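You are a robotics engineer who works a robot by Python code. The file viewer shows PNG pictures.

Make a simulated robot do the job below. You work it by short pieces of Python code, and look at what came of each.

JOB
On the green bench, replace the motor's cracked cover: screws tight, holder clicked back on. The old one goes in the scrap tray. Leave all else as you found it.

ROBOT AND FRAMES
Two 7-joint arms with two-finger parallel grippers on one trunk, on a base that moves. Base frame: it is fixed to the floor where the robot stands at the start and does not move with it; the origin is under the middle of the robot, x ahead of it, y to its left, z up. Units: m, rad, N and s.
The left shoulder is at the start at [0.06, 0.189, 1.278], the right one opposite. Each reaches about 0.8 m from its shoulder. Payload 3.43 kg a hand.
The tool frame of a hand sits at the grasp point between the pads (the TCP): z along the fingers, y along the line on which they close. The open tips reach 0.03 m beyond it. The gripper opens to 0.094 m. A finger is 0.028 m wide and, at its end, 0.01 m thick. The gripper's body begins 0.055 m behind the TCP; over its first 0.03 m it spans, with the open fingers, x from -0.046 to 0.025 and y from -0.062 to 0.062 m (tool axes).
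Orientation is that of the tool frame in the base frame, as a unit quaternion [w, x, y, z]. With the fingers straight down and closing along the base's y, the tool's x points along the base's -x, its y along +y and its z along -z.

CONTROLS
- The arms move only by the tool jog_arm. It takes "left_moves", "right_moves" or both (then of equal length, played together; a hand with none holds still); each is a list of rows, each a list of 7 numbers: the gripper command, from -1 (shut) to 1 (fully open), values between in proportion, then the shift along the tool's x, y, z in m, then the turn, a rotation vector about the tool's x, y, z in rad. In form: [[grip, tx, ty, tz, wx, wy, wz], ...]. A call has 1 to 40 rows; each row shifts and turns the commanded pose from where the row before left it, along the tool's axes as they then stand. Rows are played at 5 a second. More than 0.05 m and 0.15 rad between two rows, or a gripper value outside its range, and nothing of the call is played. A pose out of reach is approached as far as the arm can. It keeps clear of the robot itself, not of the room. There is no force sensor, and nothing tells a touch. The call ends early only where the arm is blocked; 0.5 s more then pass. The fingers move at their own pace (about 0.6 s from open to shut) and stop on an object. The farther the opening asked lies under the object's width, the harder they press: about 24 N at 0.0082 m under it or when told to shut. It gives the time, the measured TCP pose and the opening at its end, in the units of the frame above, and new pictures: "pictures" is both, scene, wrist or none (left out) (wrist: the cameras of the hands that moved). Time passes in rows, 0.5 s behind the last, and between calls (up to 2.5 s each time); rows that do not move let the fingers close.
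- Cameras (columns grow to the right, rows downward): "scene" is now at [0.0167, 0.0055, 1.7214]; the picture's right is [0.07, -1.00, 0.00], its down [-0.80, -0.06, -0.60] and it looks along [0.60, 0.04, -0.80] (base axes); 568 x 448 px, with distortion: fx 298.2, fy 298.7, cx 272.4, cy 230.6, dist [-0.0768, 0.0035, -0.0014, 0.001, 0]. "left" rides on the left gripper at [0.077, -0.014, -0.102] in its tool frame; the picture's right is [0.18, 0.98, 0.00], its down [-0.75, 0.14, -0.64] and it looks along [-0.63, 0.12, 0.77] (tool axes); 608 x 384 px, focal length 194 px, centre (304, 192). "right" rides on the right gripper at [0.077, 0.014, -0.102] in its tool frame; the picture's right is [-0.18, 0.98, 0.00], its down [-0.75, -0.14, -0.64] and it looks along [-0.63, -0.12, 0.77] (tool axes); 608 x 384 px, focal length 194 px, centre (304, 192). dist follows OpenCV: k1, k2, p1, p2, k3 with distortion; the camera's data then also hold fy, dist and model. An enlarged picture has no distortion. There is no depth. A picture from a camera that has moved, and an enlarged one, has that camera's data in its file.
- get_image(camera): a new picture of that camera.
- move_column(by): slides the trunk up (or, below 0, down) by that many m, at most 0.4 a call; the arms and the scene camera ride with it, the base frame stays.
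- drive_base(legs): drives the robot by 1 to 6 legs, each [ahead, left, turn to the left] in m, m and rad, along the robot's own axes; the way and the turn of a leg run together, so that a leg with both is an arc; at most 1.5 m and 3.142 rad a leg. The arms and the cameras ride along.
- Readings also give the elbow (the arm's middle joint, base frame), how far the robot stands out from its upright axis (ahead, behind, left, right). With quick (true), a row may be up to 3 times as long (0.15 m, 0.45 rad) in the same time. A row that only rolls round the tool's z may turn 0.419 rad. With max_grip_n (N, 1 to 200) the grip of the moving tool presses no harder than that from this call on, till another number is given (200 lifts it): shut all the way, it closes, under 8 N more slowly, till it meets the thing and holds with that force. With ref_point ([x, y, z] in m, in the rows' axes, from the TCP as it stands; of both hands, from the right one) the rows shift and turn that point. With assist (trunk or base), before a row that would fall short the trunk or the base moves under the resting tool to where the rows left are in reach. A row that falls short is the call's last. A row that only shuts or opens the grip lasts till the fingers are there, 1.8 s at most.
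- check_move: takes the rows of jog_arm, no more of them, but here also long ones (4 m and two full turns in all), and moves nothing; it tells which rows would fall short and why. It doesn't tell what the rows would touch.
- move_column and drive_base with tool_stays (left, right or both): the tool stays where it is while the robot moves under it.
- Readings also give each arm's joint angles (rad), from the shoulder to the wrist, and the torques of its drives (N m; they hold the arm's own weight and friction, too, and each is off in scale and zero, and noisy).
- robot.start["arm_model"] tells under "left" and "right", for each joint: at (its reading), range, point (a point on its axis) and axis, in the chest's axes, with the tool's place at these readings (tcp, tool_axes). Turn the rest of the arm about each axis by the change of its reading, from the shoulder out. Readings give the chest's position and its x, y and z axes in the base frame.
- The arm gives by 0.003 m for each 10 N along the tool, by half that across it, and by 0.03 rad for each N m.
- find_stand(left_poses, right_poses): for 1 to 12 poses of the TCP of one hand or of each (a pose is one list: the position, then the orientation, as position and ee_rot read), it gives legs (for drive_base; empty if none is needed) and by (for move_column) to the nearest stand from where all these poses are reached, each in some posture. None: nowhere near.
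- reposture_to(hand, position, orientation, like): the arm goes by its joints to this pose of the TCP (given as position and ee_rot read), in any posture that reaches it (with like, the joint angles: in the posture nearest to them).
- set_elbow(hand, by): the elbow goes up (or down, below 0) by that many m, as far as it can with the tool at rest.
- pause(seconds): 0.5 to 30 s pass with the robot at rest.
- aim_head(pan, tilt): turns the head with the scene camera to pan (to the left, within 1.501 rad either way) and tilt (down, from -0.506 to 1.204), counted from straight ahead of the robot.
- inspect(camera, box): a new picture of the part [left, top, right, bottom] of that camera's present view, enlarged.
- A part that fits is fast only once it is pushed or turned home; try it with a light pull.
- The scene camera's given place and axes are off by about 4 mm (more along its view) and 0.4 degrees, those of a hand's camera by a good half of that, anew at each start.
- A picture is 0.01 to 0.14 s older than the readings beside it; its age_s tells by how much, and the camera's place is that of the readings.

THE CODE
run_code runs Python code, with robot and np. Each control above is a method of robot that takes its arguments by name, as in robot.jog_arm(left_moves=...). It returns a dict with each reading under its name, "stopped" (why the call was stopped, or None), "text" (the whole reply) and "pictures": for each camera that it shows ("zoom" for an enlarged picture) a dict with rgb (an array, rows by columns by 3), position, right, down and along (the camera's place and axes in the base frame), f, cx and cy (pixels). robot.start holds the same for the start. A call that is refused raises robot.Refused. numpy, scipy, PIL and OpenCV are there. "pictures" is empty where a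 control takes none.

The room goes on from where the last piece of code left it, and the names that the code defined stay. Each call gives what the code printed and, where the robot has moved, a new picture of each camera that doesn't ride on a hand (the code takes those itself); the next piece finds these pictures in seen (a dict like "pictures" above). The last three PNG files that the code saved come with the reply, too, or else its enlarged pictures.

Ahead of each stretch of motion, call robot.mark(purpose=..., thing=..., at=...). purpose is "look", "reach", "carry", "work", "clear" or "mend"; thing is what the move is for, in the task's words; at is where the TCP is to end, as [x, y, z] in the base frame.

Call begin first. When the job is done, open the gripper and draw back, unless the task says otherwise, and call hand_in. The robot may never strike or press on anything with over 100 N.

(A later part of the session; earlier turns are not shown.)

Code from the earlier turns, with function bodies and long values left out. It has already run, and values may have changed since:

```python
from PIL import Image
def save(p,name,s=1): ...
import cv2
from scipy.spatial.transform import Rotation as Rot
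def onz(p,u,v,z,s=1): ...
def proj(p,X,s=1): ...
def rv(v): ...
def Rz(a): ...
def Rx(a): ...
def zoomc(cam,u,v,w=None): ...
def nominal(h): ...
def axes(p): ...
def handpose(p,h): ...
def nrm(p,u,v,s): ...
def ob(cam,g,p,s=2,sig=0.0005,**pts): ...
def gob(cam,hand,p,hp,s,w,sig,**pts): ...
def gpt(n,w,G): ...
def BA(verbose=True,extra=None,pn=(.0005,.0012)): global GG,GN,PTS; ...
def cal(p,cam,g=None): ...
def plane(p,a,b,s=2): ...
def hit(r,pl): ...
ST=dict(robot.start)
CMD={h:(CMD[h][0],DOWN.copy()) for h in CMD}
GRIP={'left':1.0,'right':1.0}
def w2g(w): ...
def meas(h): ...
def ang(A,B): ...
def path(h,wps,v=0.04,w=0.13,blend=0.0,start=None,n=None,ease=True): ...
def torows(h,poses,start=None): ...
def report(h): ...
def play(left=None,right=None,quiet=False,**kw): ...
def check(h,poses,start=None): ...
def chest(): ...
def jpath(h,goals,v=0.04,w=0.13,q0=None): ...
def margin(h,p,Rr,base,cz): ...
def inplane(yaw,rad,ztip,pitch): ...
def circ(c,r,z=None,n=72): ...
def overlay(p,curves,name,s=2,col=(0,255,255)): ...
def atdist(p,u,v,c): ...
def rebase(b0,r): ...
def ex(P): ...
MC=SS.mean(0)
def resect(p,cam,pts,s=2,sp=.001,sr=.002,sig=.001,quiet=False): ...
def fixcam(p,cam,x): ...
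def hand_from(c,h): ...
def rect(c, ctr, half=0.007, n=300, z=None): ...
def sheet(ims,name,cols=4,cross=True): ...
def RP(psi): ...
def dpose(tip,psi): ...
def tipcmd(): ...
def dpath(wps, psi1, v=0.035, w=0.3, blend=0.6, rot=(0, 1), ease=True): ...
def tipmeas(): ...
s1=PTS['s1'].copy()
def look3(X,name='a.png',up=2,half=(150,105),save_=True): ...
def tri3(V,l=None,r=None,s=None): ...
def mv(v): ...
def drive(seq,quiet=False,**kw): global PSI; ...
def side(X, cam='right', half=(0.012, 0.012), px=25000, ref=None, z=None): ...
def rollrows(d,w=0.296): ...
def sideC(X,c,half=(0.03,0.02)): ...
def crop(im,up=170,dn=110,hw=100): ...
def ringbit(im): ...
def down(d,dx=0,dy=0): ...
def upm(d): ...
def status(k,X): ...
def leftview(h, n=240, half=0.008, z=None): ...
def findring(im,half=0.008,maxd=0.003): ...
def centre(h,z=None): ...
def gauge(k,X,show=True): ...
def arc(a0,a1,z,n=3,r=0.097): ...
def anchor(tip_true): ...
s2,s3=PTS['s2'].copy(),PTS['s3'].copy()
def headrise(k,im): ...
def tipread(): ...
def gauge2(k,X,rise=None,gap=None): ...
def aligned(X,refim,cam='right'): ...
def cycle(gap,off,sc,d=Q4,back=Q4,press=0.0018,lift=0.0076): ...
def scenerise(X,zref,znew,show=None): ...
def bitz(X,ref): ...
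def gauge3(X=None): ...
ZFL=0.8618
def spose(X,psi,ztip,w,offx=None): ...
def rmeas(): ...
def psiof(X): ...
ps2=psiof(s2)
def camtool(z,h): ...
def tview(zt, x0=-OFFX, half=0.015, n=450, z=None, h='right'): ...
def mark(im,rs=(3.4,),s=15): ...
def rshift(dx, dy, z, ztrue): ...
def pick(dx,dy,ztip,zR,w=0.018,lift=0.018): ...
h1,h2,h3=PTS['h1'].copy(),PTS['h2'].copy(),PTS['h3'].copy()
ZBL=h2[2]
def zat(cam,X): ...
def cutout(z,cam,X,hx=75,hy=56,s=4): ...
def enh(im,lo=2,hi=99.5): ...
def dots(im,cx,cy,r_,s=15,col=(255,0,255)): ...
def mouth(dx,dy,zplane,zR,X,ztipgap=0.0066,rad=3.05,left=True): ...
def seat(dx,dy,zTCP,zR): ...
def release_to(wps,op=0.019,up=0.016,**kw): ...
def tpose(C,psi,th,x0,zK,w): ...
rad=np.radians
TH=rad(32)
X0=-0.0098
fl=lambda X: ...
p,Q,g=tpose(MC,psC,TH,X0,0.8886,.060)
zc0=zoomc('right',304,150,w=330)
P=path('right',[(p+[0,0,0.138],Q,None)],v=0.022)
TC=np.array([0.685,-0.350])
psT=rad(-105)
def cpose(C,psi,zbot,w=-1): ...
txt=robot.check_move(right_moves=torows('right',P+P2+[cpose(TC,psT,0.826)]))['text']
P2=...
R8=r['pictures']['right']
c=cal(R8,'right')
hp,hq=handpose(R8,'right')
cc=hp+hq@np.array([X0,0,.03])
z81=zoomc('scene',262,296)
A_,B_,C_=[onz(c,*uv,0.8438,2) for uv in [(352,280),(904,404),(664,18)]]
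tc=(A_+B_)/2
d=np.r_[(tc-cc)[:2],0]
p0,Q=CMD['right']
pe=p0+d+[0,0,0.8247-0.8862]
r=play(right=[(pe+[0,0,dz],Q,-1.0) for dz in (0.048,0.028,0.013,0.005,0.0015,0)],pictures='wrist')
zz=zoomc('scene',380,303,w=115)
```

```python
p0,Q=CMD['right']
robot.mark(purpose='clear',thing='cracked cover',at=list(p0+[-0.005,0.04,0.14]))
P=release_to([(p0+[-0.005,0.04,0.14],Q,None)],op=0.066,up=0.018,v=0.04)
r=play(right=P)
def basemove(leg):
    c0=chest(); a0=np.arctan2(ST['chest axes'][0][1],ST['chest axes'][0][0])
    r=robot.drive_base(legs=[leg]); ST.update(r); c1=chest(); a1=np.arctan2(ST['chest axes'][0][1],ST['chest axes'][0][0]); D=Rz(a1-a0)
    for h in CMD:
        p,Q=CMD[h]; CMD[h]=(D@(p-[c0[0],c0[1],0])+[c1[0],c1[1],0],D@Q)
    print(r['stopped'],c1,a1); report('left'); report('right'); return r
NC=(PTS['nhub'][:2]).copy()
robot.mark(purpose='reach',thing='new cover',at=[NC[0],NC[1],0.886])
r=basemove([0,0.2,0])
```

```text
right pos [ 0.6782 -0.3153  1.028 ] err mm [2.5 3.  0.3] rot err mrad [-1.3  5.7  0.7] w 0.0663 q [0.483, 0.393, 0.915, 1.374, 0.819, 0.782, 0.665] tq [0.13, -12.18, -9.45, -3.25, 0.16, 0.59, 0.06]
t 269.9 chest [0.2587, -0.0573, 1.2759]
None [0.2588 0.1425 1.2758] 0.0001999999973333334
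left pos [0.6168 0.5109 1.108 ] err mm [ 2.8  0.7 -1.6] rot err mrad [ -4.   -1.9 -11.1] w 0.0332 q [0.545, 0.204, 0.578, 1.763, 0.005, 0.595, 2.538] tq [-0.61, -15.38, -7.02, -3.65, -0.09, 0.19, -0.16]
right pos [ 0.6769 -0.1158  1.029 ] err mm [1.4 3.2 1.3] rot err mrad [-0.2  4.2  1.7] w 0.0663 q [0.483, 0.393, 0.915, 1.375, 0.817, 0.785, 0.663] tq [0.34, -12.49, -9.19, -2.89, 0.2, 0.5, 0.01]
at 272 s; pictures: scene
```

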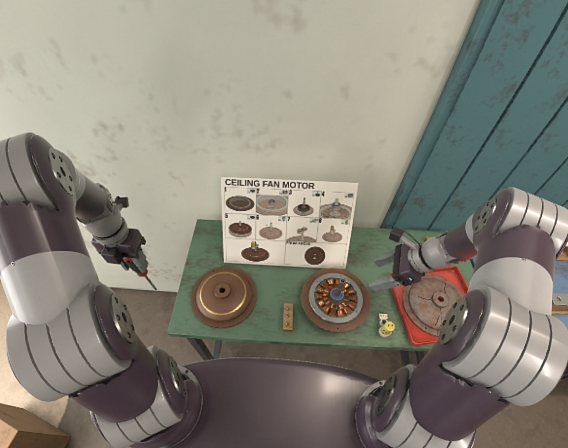

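```python
def blob(z,cam,X,g=None,half=0.007,c=None):
    c=c or cal(z,cam); im=rect(c,X,half=half,n=210); a=cv2.GaussianBlur(im.astype(np.float32),(0,0),1.5)
    bg=np.median(a.reshape(-1,3),0); d=np.linalg.norm((a-bg)/bg.mean(),axis=2); k=np.hypot(*np.mgrid[-60:61,-60:61]); best=None
    rr=2.6*105/(half*1000); K=(k<rr).astype(np.float32); K=K/K.sum()-((k>rr*1.15)&(k<rr*1.5)).astype(np.float32)/((k>rr*1.15)&(k<rr*1.5)).sum()
    s=cv2.filter2D(np.minimum(d,np.percentile(d,93)),-1,K,borderType=cv2.BORDER_REPLICATE); s[:45]=s[-45:]=-9; s[:,:45]=s[:,-45:]=-9; i,j=np.unravel_index(np.argmax(s),s.shape)
    return np.array([X[0]+(104.5-i)/105*half,X[1]+(104.5-j)/105*half,X[2]]),dots(im,j,i,rr,1)
def fit3(P):
    P=np.array(P); c=P.mean(0); a=np.arctan2((P-c)[:,1],(P-c)[:,0]); return c,np.degrees(np.angle(np.exp(3j*a).sum())/3),np.linalg.norm((P-c)[:,:2],axis=1)
ZB2=0.8573; bf=lambda X:np.array([X[0],X[1],ZB2])
zm=zat('scene',MC); zn=zat('scene',np.r_[NC,0.83]); ims=[]
NH=[PTS['nh1'],PTS['nh2'],np.r_[NC+0.0971*np.array([np.cos(rad(30.6)),np.sin(rad(30.6))]),0.8264]]
for z,pts in ((z81,[bf(s) for s in(s1,s2,s3)]),(zm,[bf(s) for s in(s1,s2,s3)]),(zn,NH)):
    o=[blob(z,'scene',X) for X in pts]; print(fit3([q[0] for q in o])); ims+=[q[1] for q in o]
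print('screws before',fit3([s1,s2,s3])); sheet(ims,'a.png',9,cross=False)
CMD['right']=(rmeas(),CMD['right'][1]); psN=rad(-105); ZKN=0.8886-ZB2+0.8220
hov=tpose(NC,psN,TH,X0,ZKN+0.014,.066)
P=path('right',[(np.array([0.655,-0.02,1.045]),hov[1],None),(np.array([0.66,0.2,1.0]),hov[1],None),(hov[0]+[0,-0.008,0.035],hov[1],None),hov],blend=1.2,v=0.045)
txt=robot.check_move(right_moves=torows('right',P))['text']; print(txt)
if 'every row' in txt:
    r=play(right=P); z91=zoomc('right',304,150,w=330); save(z91,'b.png',2)
```

```text
(array([ 0.6742, -0.0211,  0.8573]), np.float64(-59.32225207158314), array([0.0971, 0.097 , 0.0971]))
(array([ 0.6741, -0.0213,  0.8573]), np.float64(-59.3355880972765), array([0.097 , 0.0971, 0.0972]))
(array([0.6725, 0.3332, 0.8264]), np.float64(30.507946678515342), array([0.0969, 0.0971, 0.0972]))
screws before (array([ 0.6738, -0.0215,  0.8654]), np.float64(-59.45750741683543), array([0.0971, 0.0972, 0.0971]))
every row is in reach
right pos [0.669  0.3262 0.8993] err mm [-0.8  0.8 -0.9] rot err mrad [-4.1  8.4  2.9] w 0.0663 q [-0.689, 0.909, 0.885, 0.902, 1.637, 0.316, 0.958] tq [0.44, -15.53, -9.16, -3.68, 0.17, 0.46, -0.01]
t 275.1 chest [0.2589, 0.1423, 1.2758]
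at 275 s; pictures: scene, a.png, b.png
```

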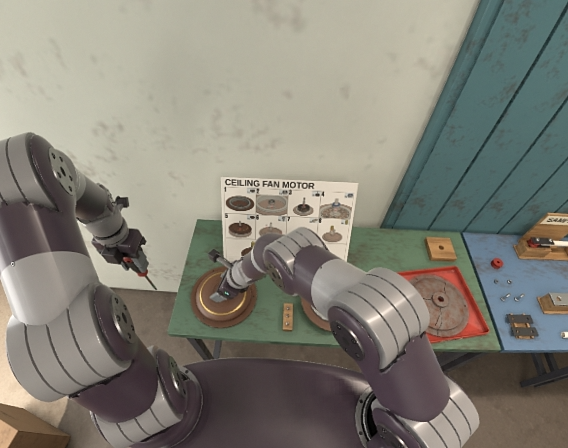

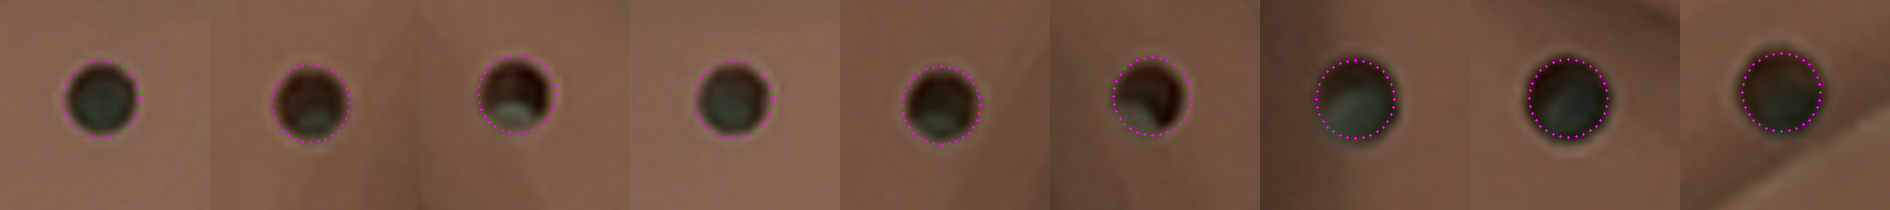

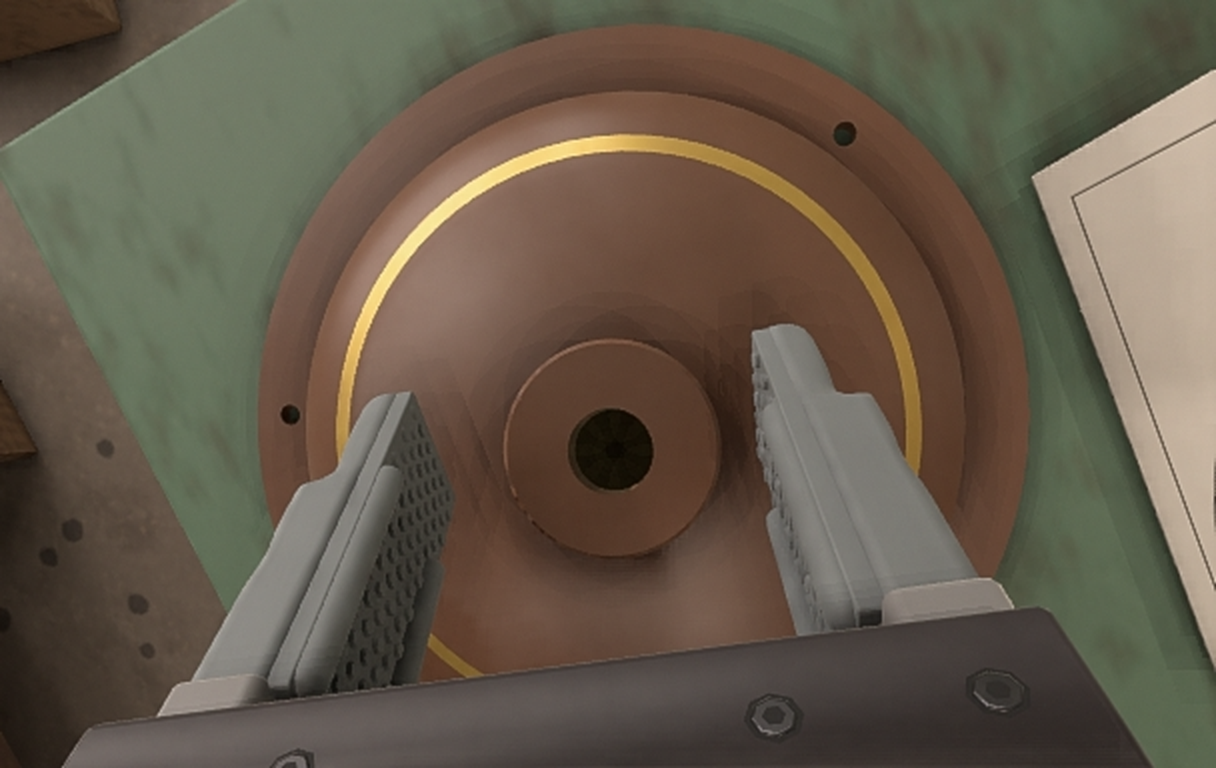

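```python
MC=np.array([0.6741,-0.0212,0.8653]); AZM=rad(-59.33); NC=np.array([0.6725,0.3332])
def holes(C,az,z): return [np.array([C[0]+.0971*np.cos(az+k*2*np.pi/3),C[1]+.0971*np.sin(az+k*2*np.pi/3),z]) for k in range(3)]
H=holes(NC,rad(30.5),0.8264)
x=resect(z91,'right',[(H[0],(844,133)),(H[1],(289,414)),(np.r_[NC,0.8616],(611,449))],sig=.002); c91=fixcam(z91,'right',x); hp,hq=hand_from(c91,'right')
print(hp,(hp-CMD['right'][0])*1000,Rot.from_matrix(hq@CMD['right'][1].T).as_rotvec()); cr=hp+hq@np.array([X0,0,.03]); print('corner z',(hp+hq@np.array([-.014,0,.03]))[2],ZKN,'cross',cr[:2]-NC)
crc=CMD['right'][0]+CMD['right'][1]@np.array([X0,0,.03]); CMD['right']=(CMD['right'][0]+(cr-crc),CMD['right'][1])
p,Q,g=tpose(NC,psN,TH,X0,ZKN,.060)
r=play(right=[(p+[0,0,0.007],Q,g),(p+[0,0,0.002],Q,g),(p,Q,g),(p,Q,-1.0)])
zn0=zoomc('right',304,150,w=330); hpn0=rmeas()
Image.fromarray(np.hstack([zc0['rgb'],zn0['rgb']])).save('a.png')
```

```text
resect [ 0.2 -0.3  0.4 -0.  -0.8 -0.2] rms 0.4
[0.6687 0.3246 0.8997] [-1.1482 -0.8275 -0.493 ] [-0.0004  0.0051  0.0012]
corner z 0.866800608582765 0.8533 cross [-0.002  -0.0013]
right pos [0.6709 0.3271 0.8857] err mm [ 0.4  1.2 -0.5] rot err mrad [-4.5  5.7  2.1] w 0.0481 q [-0.689, 0.969, 0.866, 0.864, 1.635, 0.316, 0.958] tq [0.07, -16.04, -8.89, -3.82, 0.27, 0.11, -0.02]
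t 277.3 chest [0.2588, 0.1425, 1.2758]
at 277 s; pictures: scene, a.png
```

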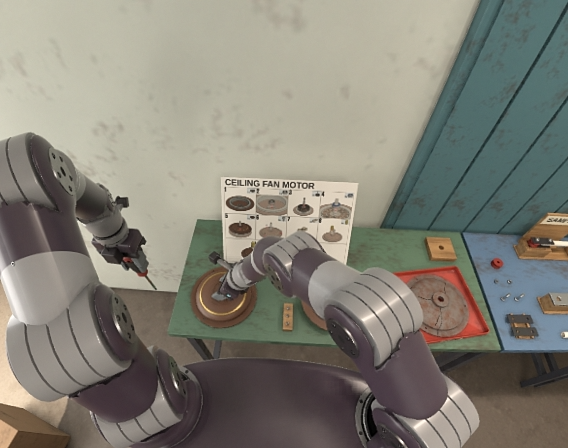

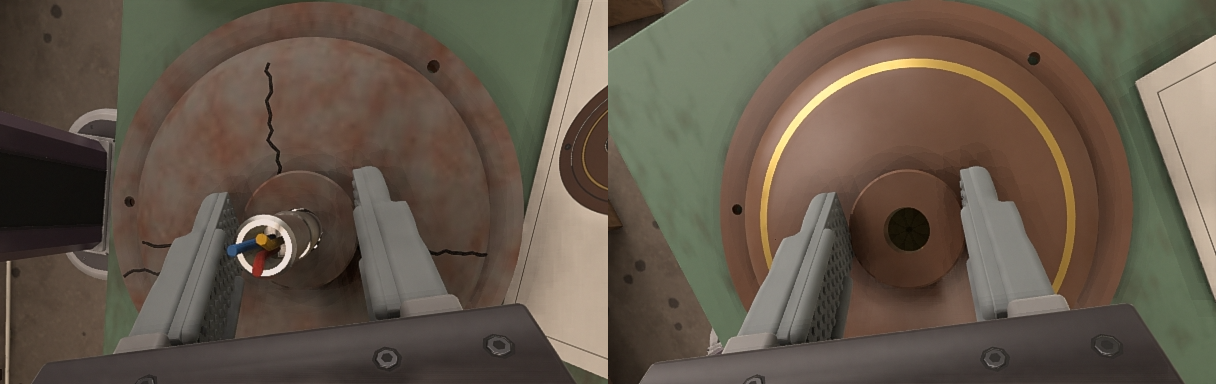

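```python
psP=psN+rad(30.17)
robot.mark(purpose='carry',thing='new cover',at=list(cpose(MC,psP,ZB2)[0]))
P=[(p+[0,0,dz],Q,-1.0) for dz in (0.003,0.012)]
P+=path('right',[cpose(NC+[0,-0.01],psN+rad(3),0.90),cpose([0.673,0.25],psN+rad(20),0.985),cpose([MC[0],MC[1]+0.2],psP,1.002)],start=(P[-1][0],Q),blend=1.0,v=0.035)
txt=robot.check_move(right_moves=torows('right',P))['text']; print(txt)
if 'every row' in txt:
    r=play(right=P); zn1=zoomc('right',304,150,w=330)
    dif=np.abs(zn1['rgb'][40:170,200:420].astype(float)-zn0['rgb'][40:170,200:420]).mean(); print('change of the cover in the hand picture',dif)
    Image.fromarray(np.hstack([zn0['rgb'],zn1['rgb']])).save('a.png')
```

```text
every row is in reach
right pos [0.6779 0.1705 1.0667] err mm [ 1.8 -1.   0.5] rot err mrad [ 0.2  3.5 -4.2] w 0.0481 q [-0.284, 0.471, 0.668, 1.44, 0.874, 0.766, 0.883] tq [-0.4, -14.62, -11.26, -4.21, 0.55, 0.7, 0.04]
t 279.9 chest [0.2597, 0.1408, 1.275]
change of the cover in the hand picture 12.507237762237763
at 280 s; pictures: scene, a.png
```

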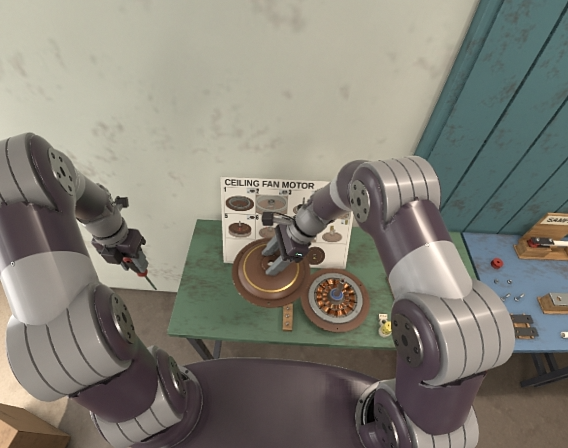

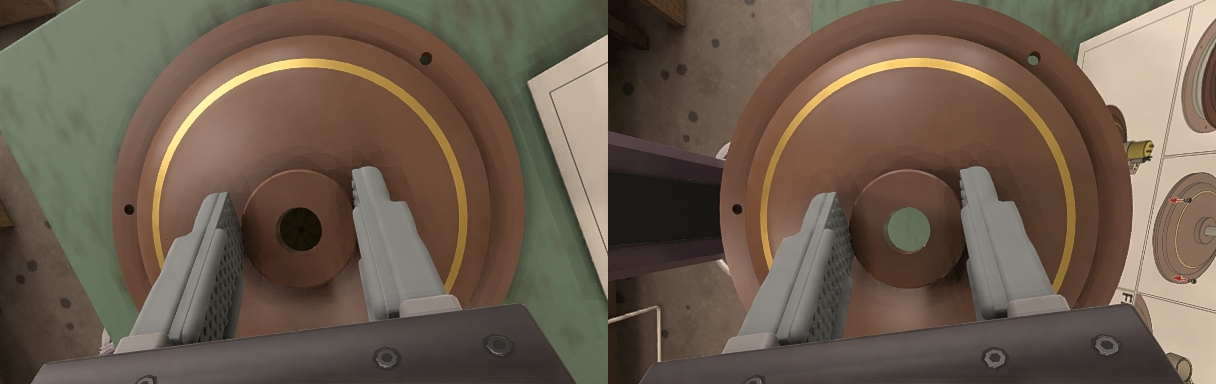

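```python
r=basemove([-0.002,-0.199,0])
zn2=zoomc('right',304,150,w=330); zb2=zoomc('right',302,170)
Image.fromarray(np.hstack([zn2['rgb'],zb2['rgb']])).save('a.png')
```

```text
None [ 0.2559 -0.063   1.2753] 0.0013999990853344089
left pos [0.6145 0.3067 1.1094] err mm [ 4.8 -0.2 -0.2] rot err mrad [ -4.   -1.9 -10.4] w 0.0332 q [0.545, 0.202, 0.579, 1.765, 0.005, 0.593, 2.539] tq [-0.58, -15.06, -6.88, -3.66, -0.08, 0.23, -0.14]
right pos [ 0.6748 -0.0335  1.0672] err mm [ 2.6 -1.7  1. ] rot err mrad [ 0.3  2.7 -2.8] w 0.0481 q [-0.284, 0.473, 0.668, 1.438, 0.874, 0.764, 0.885] tq [0.06, -14.77, -11.18, -4.42, 0.47, 0.82, 0.03]
at 282 s; pictures: scene, a.png
```

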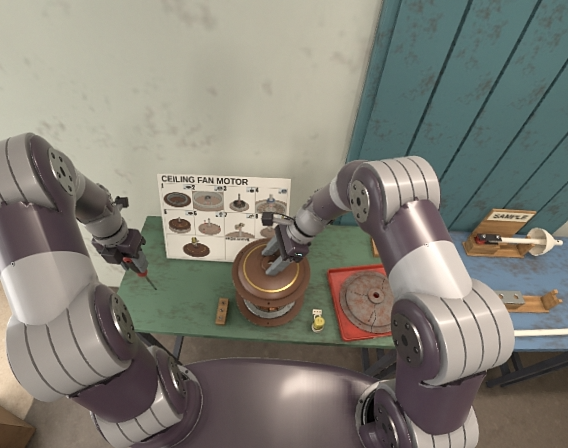

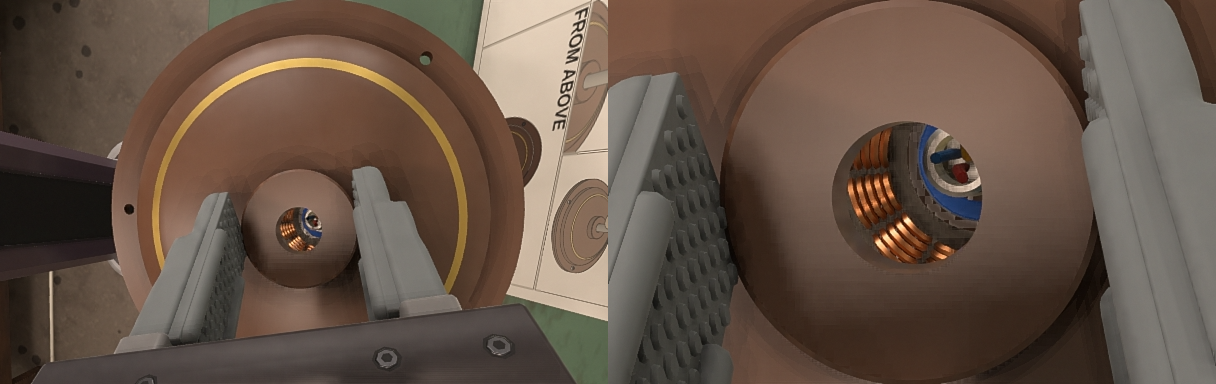

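```python
def coverpose(show=None):
    # the held cover, from the right camera: centre, hole azimuth and flange height, taking it as level
    f=robot.get_image(camera='right')['pictures']['right']; c=cal(f,'right'); hp,hq=handpose(f,'right'); cr=hp+hq@np.array([X0,0,.03])
    zf=cr[2]-0.0022-(0.8886-ZFL); az=np.arctan2(*(hq[:2,1][::-1]))-np.pi/2-psP+AZM+2*np.pi/3
    Hs=holes(cr,az,zf)[:2]; zs=[zat('right',X) for X in Hs]; o=[blob(z,'right',X) for z,X in zip(zs,Hs)]
    a,b=o[0][0],o[1][0]; cam=np.array(c['position']); k=0.0971*3**.5/np.linalg.norm(a-b); a=cam+(a-cam)*k; b=cam+(b-cam)*k
    d=b-a; azh=np.arctan2(d[1],d[0])-rad(150); ctr=a-0.0971*np.array([np.cos(azh),np.sin(azh),0])
    if show: sheet([q[1] for q in o],show,2,cross=False)
    return ctr,np.degrees(azh)-120,cr,zf
print(coverpose('a.png'),np.degrees(AZM))
c=cal(zb2,'right'); hp,hq=handpose(zb2,'right'); cr=hp+hq@np.array([X0,0,.03]); zh=cr[2]-0.0022+0.0084
ph=onz(c,299,193,zh); psh=onz(c,349,163,0.9705); print(ph,psh,psh-ph,cr)
```

```text
(array([ 0.6711, -0.025 ,  1.0062]), np.float64(-419.30703433213944), array([ 0.6708, -0.0254,  1.0349]), np.float64(1.0059213226608306)) -59.33
[ 0.6708 -0.025   1.0411] [ 0.6721 -0.0218  0.9705] [ 0.0013  0.0031 -0.0706] [ 0.6708 -0.0254  1.0349]
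at 282 s; pictures: a.png
```

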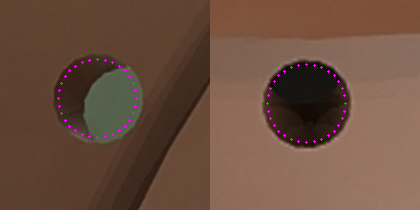

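```python
print(onz(cal(z81,'scene'),681,211,0.9705,2))
p,Q=CMD['right']; p=p+[0.0015,0.0032,0]; zbot=1.0022
P=[(p+[0,0,-dz],Q,-1.0) for dz in (0.005,0.02,0.036,0.05,0.062,0.074,0.085,0.092)]
r=play(right=P)
def boreview():
    z=zoomc('right',302,170); c=cal(z,'right'); hp,hq=handpose(z,'right'); cr=hp+hq@np.array([X0,0,.03]); zh=cr[2]-0.0022+0.0084; ph=onz(c,299,193,zh); print('hub',ph,'bottom',round(zh-0.0397,4))
    overlay(c,[circ(ph,.0094),circ(ph,.0066,.9705),circ(ph,.0083,.933)],'a.png',s=1.5); return z,c,ph
z,c,ph=boreview()
```

```text
[ 0.6744 -0.021   0.9705]
right pos [ 0.6766 -0.0284  0.9746] err mm [2.9 0.2 0.4] rot err mrad [2.  6.3 1.4] w 0.0481 q [-0.291, 0.7, 0.744, 1.274, 1.007, 0.679, 0.714] tq [-0.41, -16.17, -10.39, -3.41, 0.49, 0.83, 0.0]
t 284.1 chest [0.2565, -0.062, 1.2755]
hub [ 0.6743 -0.0218  0.95  ] bottom 0.9103
at 284 s; pictures: scene, a.png
```

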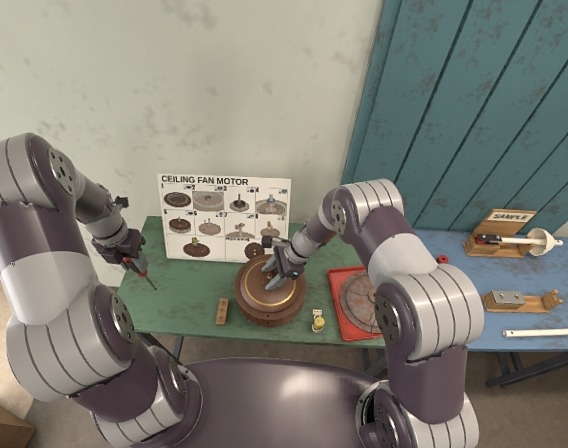

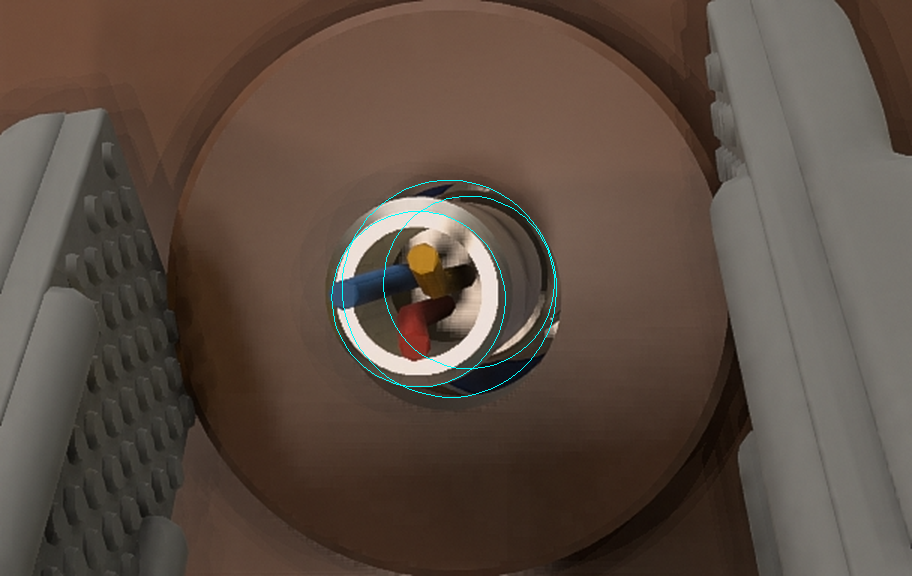

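```python
p,Q=CMD['right']; p=p+[-0.0001,0.0009,0]
r=play(right=[(p+[0,0,-dz],Q,-1.0) for dz in (0.003,0.011,0.02,0.029,0.036,0.039)])
z,c,ph=boreview(); print(coverpose())
zl=zat('left',np.array([MC[0],MC[1]+0.07,0.865])); save(zl,'b.png',1.5)
```

```text
right pos [ 0.6763 -0.0294  0.9366] err mm [ 2.7 -1.7  1.4] rot err mrad [ 0.4  5.1 -0.5] w 0.0481 q [-0.293, 0.812, 0.763, 1.189, 1.056, 0.656, 0.654] tq [0.13, -16.6, -10.07, -3.33, 0.36, 0.93, 0.01]
t 285.7 chest [0.2563, -0.0619, 1.2755]
hub [ 0.6727 -0.0208  0.9108] bottom 0.8711
(array([ 0.673 , -0.0208,  0.8758]), np.float64(-419.34964677910483), array([ 0.6728, -0.0213,  0.9046]), np.float64(0.8756025249716001))
at 286 s; pictures: scene, a.png, b.png
```

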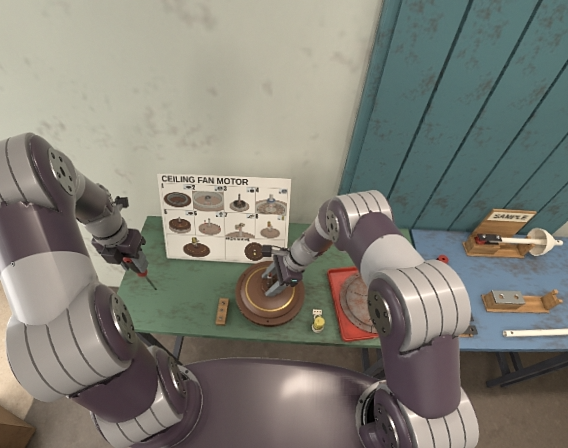

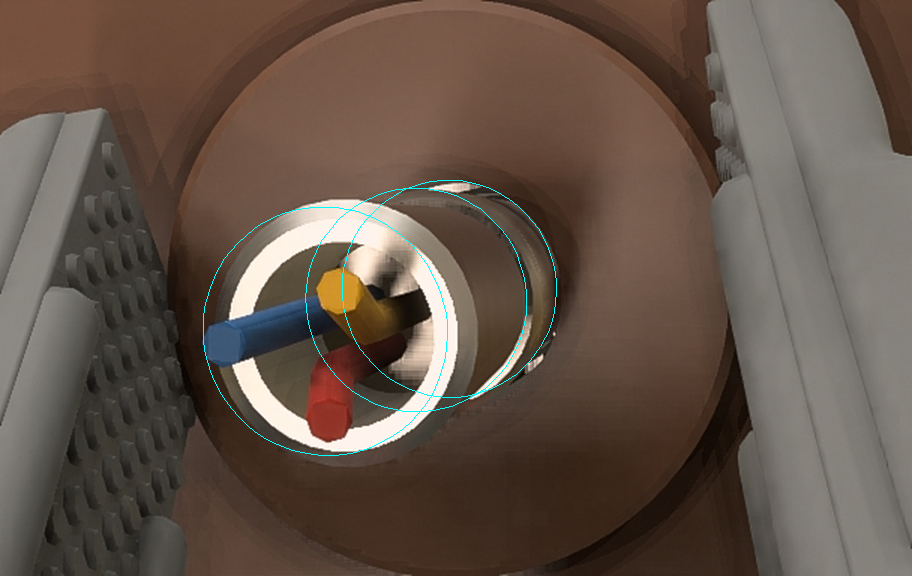

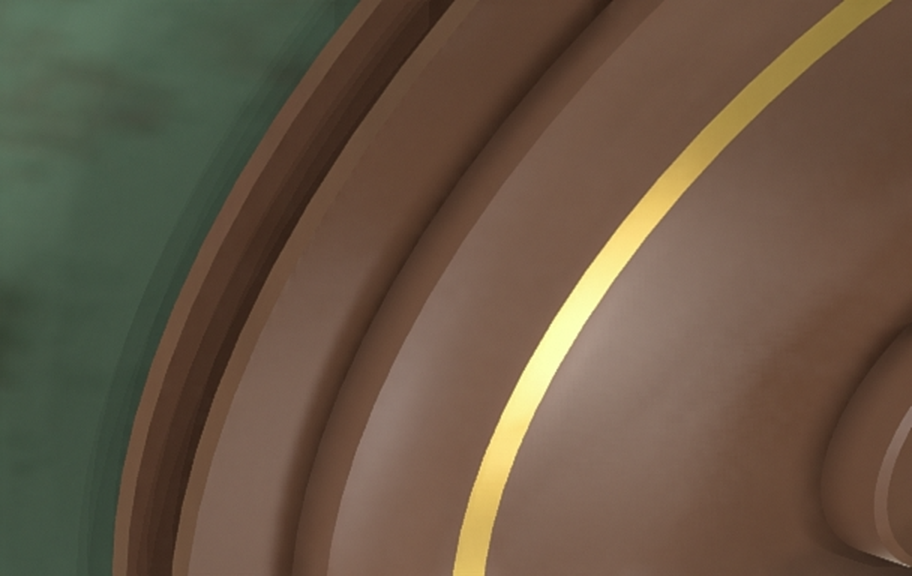

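```python
p,Q=CMD['right']; p=p+[0.0005,0,0]
robot.mark(purpose='work',thing='new cover',at=list(p-[0,0,0.014]))
r=play(right=[(p+[0,0,-dz],Q,-1.0) for dz in (0.002,0.006,0.01,0.013,0.015,0.016)])
print(coverpose())
def holeviews(cam,idx=(0,1,2),half=0.006):
    ims=[]
    for k in idx:
        X=holes(MC,AZM,ZFL)[k]; z=zat(cam,X); q,_=blob(z,cam,X); ims.append(enh(rect(cal(z,cam),q,half=half,n=300),0.5,99.9)); d=X-np.array(z['position']); print(cam,k,((q-X)*1000).round(1),'shift of lower hole (up,left) mm',(-d[:2]/-d[2]*4.5).round(2))
    return ims
ims=holeviews('right',(1,2))+holeviews('scene',(2,1))+holeviews('left',(1,))
sheet(ims,'a.png',5)
zl=zat('left',np.array([MC[0],MC[1]+0.07,0.865])); save(zl,'b.png',1)
```

```text
right pos [ 0.6769 -0.0277  0.9205] err mm [ 2.8 -0.   1.3] rot err mrad [ 0.4  5.1 -0.5] w 0.0481 q [-0.291, 0.862, 0.761, 1.15, 1.065, 0.651, 0.641] tq [0.76, -15.64, -9.58, -3.15, 0.13, 0.89, 0.1]
t 287.1 chest [0.2562, -0.0618, 1.2755]
(array([ 0.6737, -0.0226,  0.8617]), np.float64(-419.4502259837235), array([ 0.6736, -0.0226,  0.8906]), np.float64(0.8616354320857402))
right 1 [-0.2 -1.5  0. ] shift of lower hole (up,left) mm [-0.83 -1.9 ]
right 2 [-0.4 -1.1  0. ] shift of lower hole (up,left) mm [2.66 0.17]
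scene 2 [ 0.3 -0.3  0. ] shift of lower hole (up,left) mm [-1.6  -0.18]
scene 1 [ 0.4 -0.8  0. ] shift of lower hole (up,left) mm [-2.36 -0.63]
left 1 [0.8 0.8 0. ] shift of lower hole (up,left) mm [-0.39  3.28]
at 287 s; pictures: scene, a.png, b.png
```

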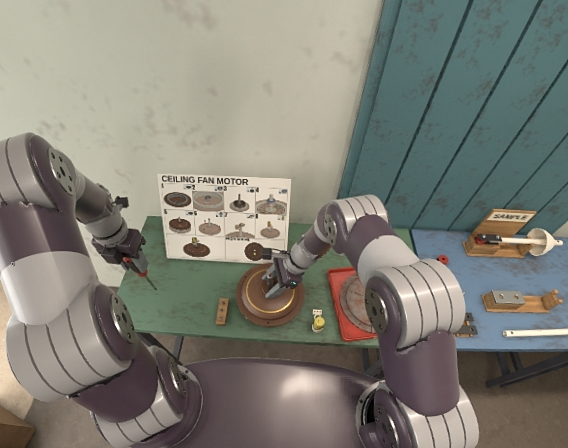

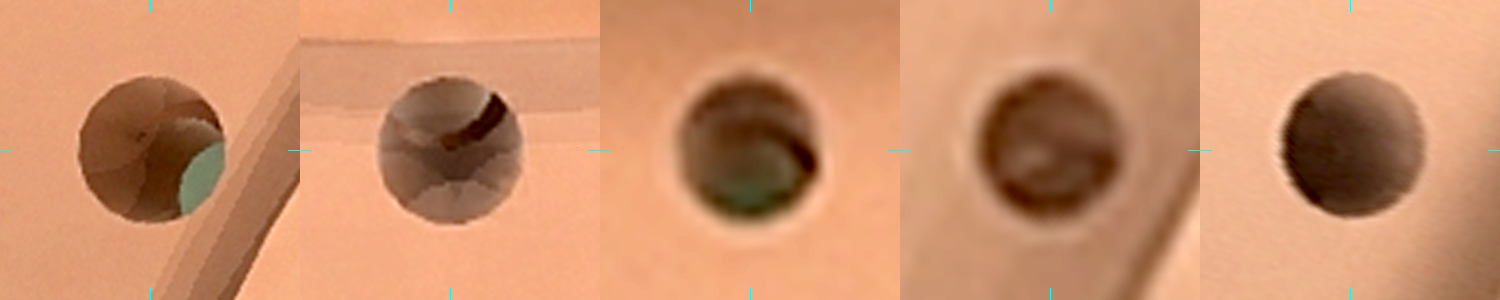

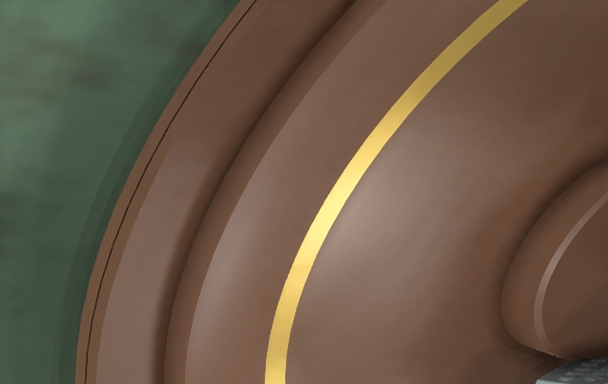

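```python
p,Q=CMD['right']
r=play(right=[(p+[0,0,-dz],Q,-1.0) for dz in (0.0015,0.003)])
print(coverpose())
ims=holeviews('right',(1,2))+holeviews('scene',(2,1))
for k,(i,sh) in enumerate(zip(ims,[(-0.83,-1.9),(2.66,0.17),(-1.6,-0.18),(-2.36,-0.63)])):
    ims[k]=dots(dots(i,150-sh[1]*25,150-sh[0]*25,2.5,25),150-sh[1]*50,150-sh[0]*50,2.5,25,(0,255,255))
sheet(ims,'a.png',4)
zl=zat('left',np.array([MC[0],MC[1]+0.07,0.865])); zs_=zat('scene',MC+[-0.05,0,0]); Image.fromarray(np.hstack([zl['rgb'],zs_['rgb'][-384:]])).save('b.png')
```

```text
right pos [ 0.677  -0.028   0.9205] err mm [ 2.9 -0.3  4.3] rot err mrad [1.6 5.8 2.6] w 0.0481 q [-0.29, 0.869, 0.757, 1.145, 1.061, 0.656, 0.642] tq [1.1, -11.76, -7.15, -2.81, -0.1, -0.45, 0.04]
t 287.7 chest [0.2548, -0.0627, 1.2752]
(array([ 0.6736, -0.0216,  0.8599]), np.float64(-419.2874257680057), array([ 0.6735, -0.0216,  0.8891]), np.float64(0.860098146727801))
right 1 [-0.8 -1.1  0. ] shift of lower hole (up,left) mm [-0.84 -1.89]
right 2 [ 0.6 -0.4  0. ] shift of lower hole (up,left) mm [2.67 0.19]
scene 2 [ 0.3 -0.8  0. ] shift of lower hole (up,left) mm [-1.61 -0.18]
scene 1 [ 0. -1.  0.] shift of lower hole (up,left) mm [-2.37 -0.63]
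at 288 s; pictures: scene, a.png, b.png
```

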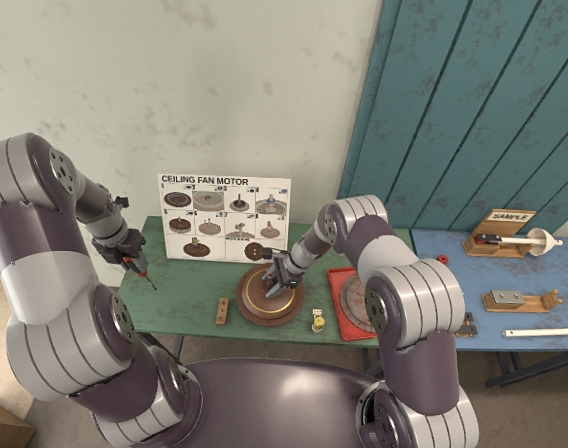

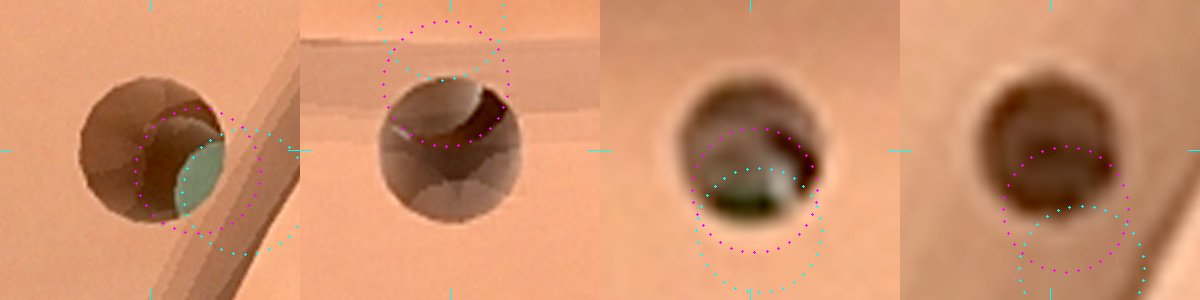

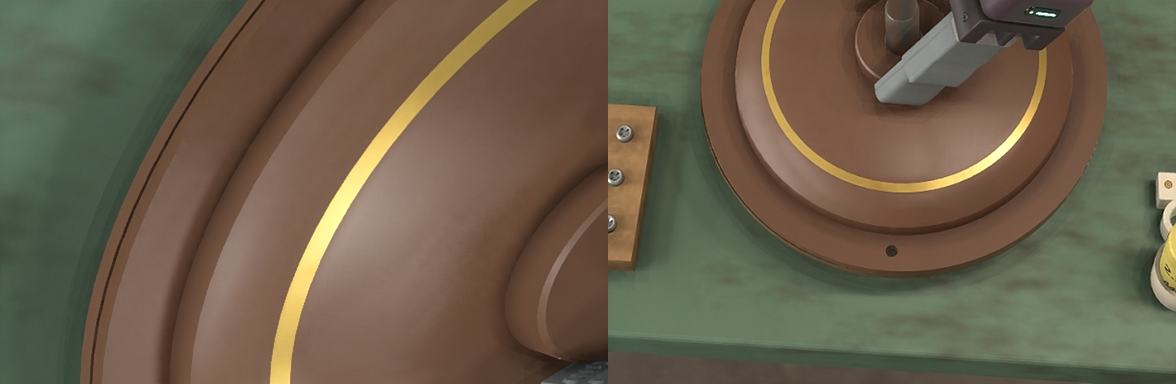

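```python
p,Q=CMD['right']; piv=p+Q@np.array([X0,0,.03]); Rl=rv([-0.007,-0.002,0]); Q2=Rl@Q; p2=piv+Rl@(p-piv)+[0,0.0009,0]
r=play(right=[(p+[0,0,0.0035],Q,-1.0),(p2+[0,0,0.0035],Q2,-1.0),(p2+[0,0,0.002],Q2,-1.0)])
def holecheck():
    ims=holeviews('right',(1,2))+holeviews('scene',(2,1))
    for k,(i,sh) in enumerate(zip(ims,[(-0.83,-1.9),(2.66,0.17),(-1.6,-0.18),(-2.36,-0.63)])):
        ims[k]=dots(dots(i,150-sh[1]*25,150-sh[0]*25,2.5,25),150-sh[1]*50,150-sh[0]*50,2.5,25,(0,255,255))
    zl=zat('left',np.array([MC[0],MC[1]+0.09,0.865])); sheet(ims+[zl['rgb'][40:340,100:400]],'a.png',5,cross=False)
holecheck()
```

```text
right pos [ 0.6766 -0.0269  0.9205] err mm [ 2.5 -0.3  2.3] rot err mrad [-0.2  6.7  2.5] w 0.0481 q [-0.297, 0.866, 0.756, 1.148, 1.059, 0.648, 0.651] tq [1.0, -14.02, -8.31, -2.94, 0.05, 0.25, 0.13]
t 288.6 chest [0.2561, -0.0618, 1.2752]
right 1 [-0.6  0.3  0. ] shift of lower hole (up,left) mm [-0.84 -1.83]
right 2 [0.2 1.  0. ] shift of lower hole (up,left) mm [2.67 0.25]
scene 2 [0.4 0.4 0. ] shift of lower hole (up,left) mm [-1.6  -0.18]
scene 1 [0.3 0.  0. ] shift of lower hole (up,left) mm [-2.36 -0.63]
at 289 s; pictures: scene, a.png
```

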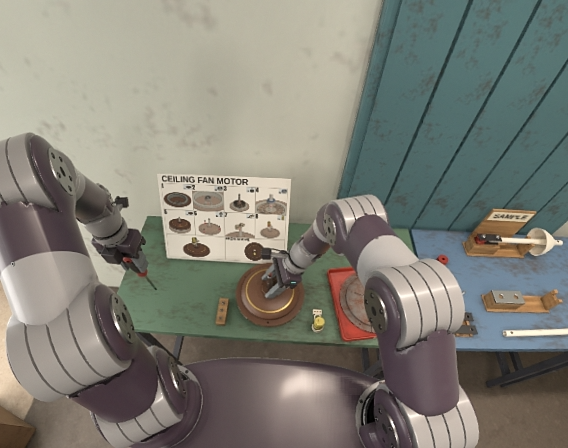

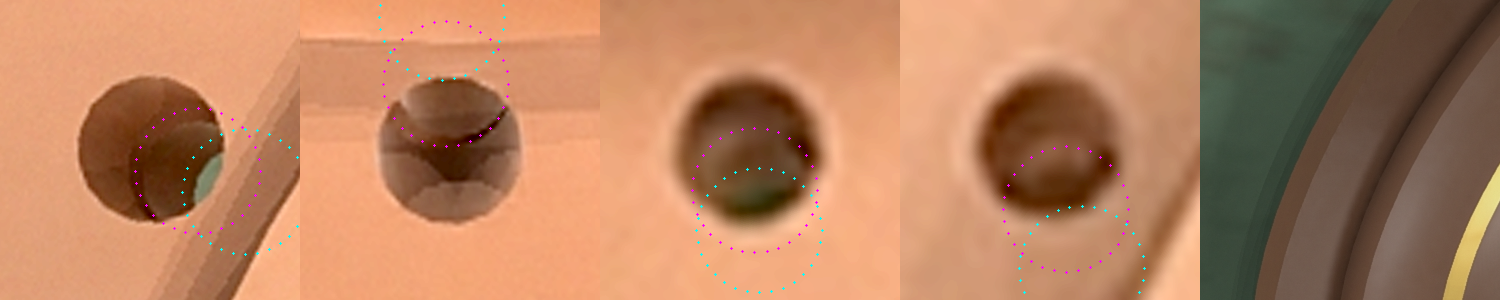

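```python
p,Q=CMD['right']; piv=p+Q@np.array([X0,0,.03]); Rl=rv([0,0,0.0035]); Q2=Rl@Q; p2=piv+Rl@(p-piv)+[-0.0001,0,0.0008]
r=play(right=[(p2,Q2,-1.0)]); holecheck()
```

```text
right pos [ 0.6767 -0.0272  0.9205] err mm [ 2.7 -0.6  1.5] rot err mrad [0.2 6.3 0.5] w 0.0481 q [-0.295, 0.867, 0.754, 1.148, 1.058, 0.649, 0.651] tq [0.37, -13.88, -8.41, -2.94, 0.12, 0.4, 0.17]
t 288.9 chest [0.256, -0.0616, 1.2752]
right 1 [-0.5  0.2  0. ] shift of lower hole (up,left) mm [-0.84 -1.83]
right 2 [0.3 0.7 0. ] shift of lower hole (up,left) mm [2.67 0.25]
scene 2 [0.6 0.1 0. ] shift of lower hole (up,left) mm [-1.61 -0.18]
scene 1 [ 0.3 -0.2  0. ] shift of lower hole (up,left) mm [-2.36 -0.63]
at 289 s; pictures: scene, a.png
```

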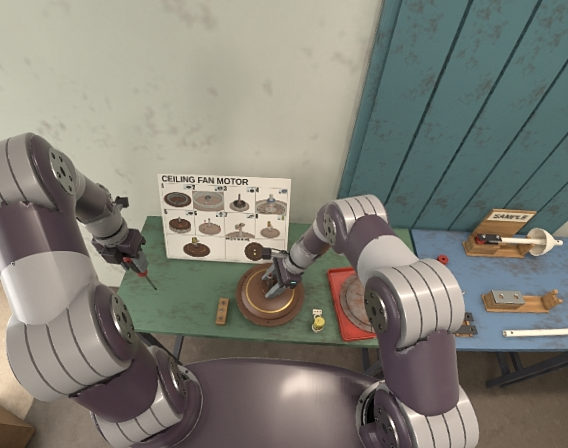

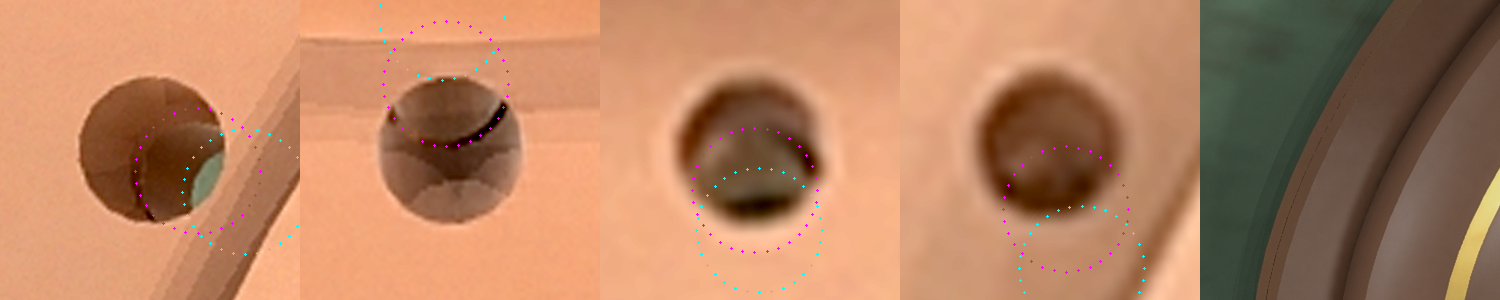

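```python
CMD['right']=(rmeas()-[0,0,0.001],CMD['right'][1]); p,Q=CMD['right']; g=w2g(0.062); GRIP['right']=g
hov=spose(h3,rad(-115),ZBL+0.017,0.021)
robot.mark(purpose='reach',thing='screw',at=list(hov[0]-[0,0,0.0165]))
P=[(p,Q,g),(p+[0,0,0.006],Q,g)]
W=[tpose(MC,psP,rad(26),-0.008,0.912,.062),tpose(MC+[-0.002,0.008,0],psP,rad(12),-0.003,0.925,.062),(np.array([0.661,0.035,0.957]),RP(psP),w2g(.06)),(np.array([0.648,0.10,0.935]),RP(rad(-98)),w2g(.03)),(hov[0]+[0,-0.003,0.012],RP(rad(-113)),hov[2]),hov]
P+=path('right',W,start=(P[-1][0],Q),blend=0.6,v=0.035,w=0.13)
for p_,Q_,g_ in P: print(p_,(Q_.T@(np.array([MC[0],MC[1],0.983])-p_)).round(3),round((g_+1)*47))
txt=robot.check_move(right_moves=torows('right',P))['text']; print(txt)
```

```text
[ 0.6763 -0.0274  0.9194] [ 0.039 -0.    -0.051] 62
[ 0.6763 -0.0274  0.9254] [ 0.036 -0.    -0.046] 62
[ 0.6759 -0.027   0.9372] [ 0.027 -0.    -0.037] 62
[ 0.6747 -0.0231  0.9495] [ 0.014 -0.    -0.031] 62
[ 0.6729 -0.0158  0.9555] [ 0.001 -0.    -0.028] 62
[0.6673 0.008  0.9571] [-0.027 -0.001 -0.029] 61
[0.6608 0.0366 0.9554] [-0.059 -0.001 -0.028] 59
[0.6564 0.0582 0.9492] [-0.081  0.008 -0.034] 49
[0.6523 0.0787 0.9422] [-0.1    0.023 -0.041] 40
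[0.6482 0.0982 0.9336] [-0.115  0.042 -0.049] 30
[0.6445 0.1125 0.917 ] [-0.122  0.063 -0.066] 26
[0.6412 0.1251 0.8973] [-0.123  0.086 -0.086] 21
[0.6406 0.1299 0.8845] [-0.123  0.094 -0.099] 21
every row is in reach
at 289 s; pictures: scene
```

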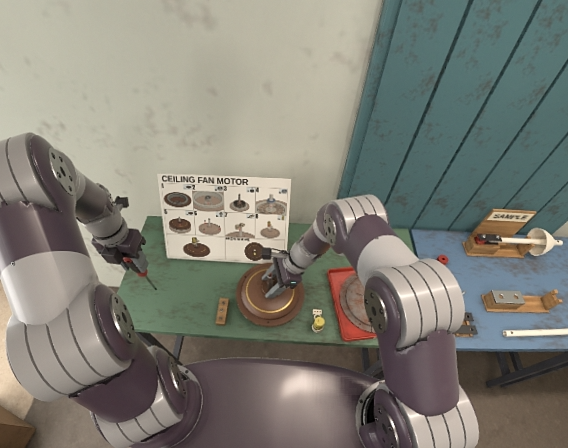

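```python
r=play(right=P)
def screwview(ztop):
    zR=rmeas()[2]; im,z=tview(zR-ztop,half=0.01); print('zR',zR); return zR,dots(im,225,225,3.45,22.5)
zR,im=screwview(ZBL+0.0036)
zs_=zat('scene',MC); Image.fromarray(np.hstack([im,cv2.resize(zs_['rgb'],(571,450))])).save('a.png')
```

```text
right pos [0.6391 0.1328 0.8843] err mm [-1.5  2.9 -0.2] rot err mrad [1.2 5.5 1.6] w 0.0211 q [-0.866, 1.302, 0.237, 0.969, 0.01, 0.635, 2.866] tq [0.53, -18.16, -9.78, -3.63, 0.03, -0.01, -0.03]
t 292.2 chest [0.2552, -0.0616, 1.2762]
zR 0.8834906965947738
at 292 s; pictures: scene, a.png
```

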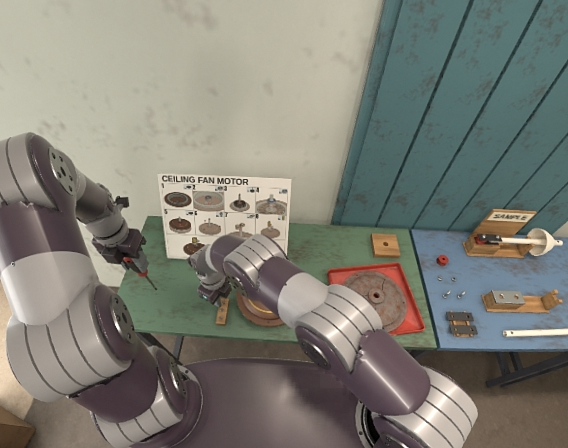

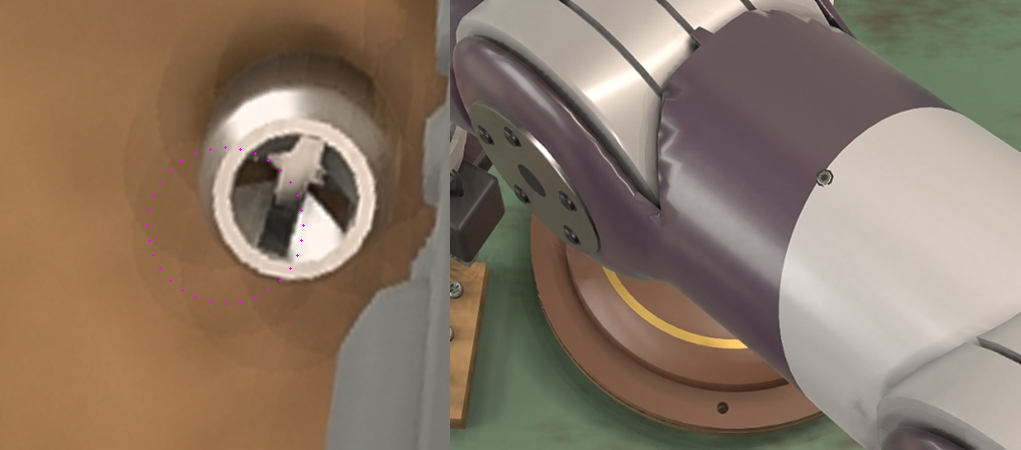

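```python
HS=holes(MC,AZM,ZFL); c3,c2,c1=HS
def fetch(dx,dy,zR,X,psi,via):
    P,p,Q=pick(dx,dy,ZBL+0.0005,zR); play(right=P); zg=rmeas()[2]; print('grip z',zg)
    if not 0.007<ST['right_width']<0.0095: print('bad grip'); return
    CMD['right']=(CMD['right'][0]*0.3+0.7*rmeas(),Q); p=CMD['right'][0]
    hov=spose(X,psi,ZFL+0.0215,-1,0.0075); robot.mark(purpose='carry',thing='screw',at=list(hov[0]-[0,0,0.018]))
    P=[(p+[0,0,dz],Q,-1.0) for dz in (0.003,0.01,0.022)]
    P+=path('right',[(np.array(v),RP(rad(a)),None) for v,a in via]+[(hov[0]+[0,0,0.01],hov[1],None),hov],start=(P[-1][0],Q),blend=0.8,v=0.035)
    txt=robot.check_move(right_moves=torows('right',P))['text']
    if 'every row' not in txt: print(txt); return
    play(right=P); zR=rmeas()[2]; print('zR',zR); imB,_=tview(zR-ZFL,half=0.0075); imH,_=tview(0.0283,half=0.0075)
    Image.fromarray(np.hstack([dots(enh(imB),225,225,2.9,30),dots(enh(imH),225,225,4.5,30)])).save('a.png'); return zR
zR=fetch(0.0010,0.003,0.8838,c2,ps2,[([0.65,0.125,0.915],-116),([0.715,0.079,0.928],-119)])
```

```text
right pos [0.6436 0.1308 0.8702] err mm [-0.1  1.3  1.6] rot err mrad [-0.9  8.9  1.6] w 0.0001 q [-0.855, 1.363, 0.22, 0.915, 0.012, 0.648, 2.854] tq [0.28, -17.77, -9.71, -3.61, -0.15, -0.01, 0.04]
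t 293.6 chest [0.255, -0.0617, 1.2762]
grip z 0.8694256442388221
bad grip
at 294 s; pictures: scene
```

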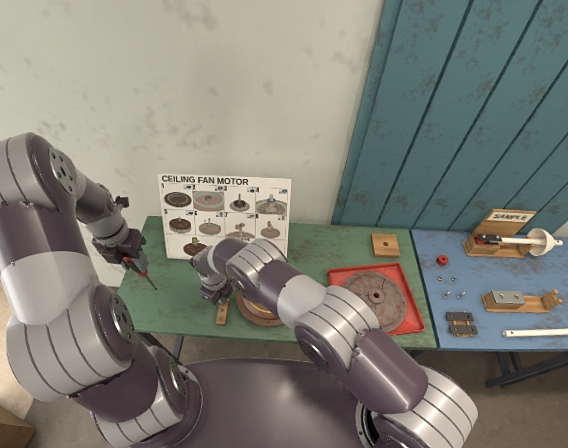

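```python
robot.mark(purpose='mend',thing='screw',at=list(CMD['right'][0]))
p,Q=CMD['right']; r=play(right=[(p,Q,w2g(0.02))])
zR,im=screwview(ZBL+0.0036); z=zoomc('right',302,160); cl,il=cutout(zat('scene',h2),'scene',h2,hx=110,hy=82,s=3)
Image.fromarray(np.hstack([im,cv2.resize(z['rgb'],(712,450)),il])).save('a.png')
```

```text
right pos [0.6433 0.1306 0.8699] err mm [-0.4  1.1  1.3] rot err mrad [-1.1  1.7 -0.1] w 0.0199 q [-0.857, 1.358, 0.225, 0.922, 0.002, 0.637, 2.866] tq [0.31, -18.3, -9.71, -3.61, -0.06, -0.06, -0.02]
t 294.2 chest [0.2552, -0.0616, 1.2762]
zR 0.8695950764158917
at 294 s; pictures: scene, a.png
```

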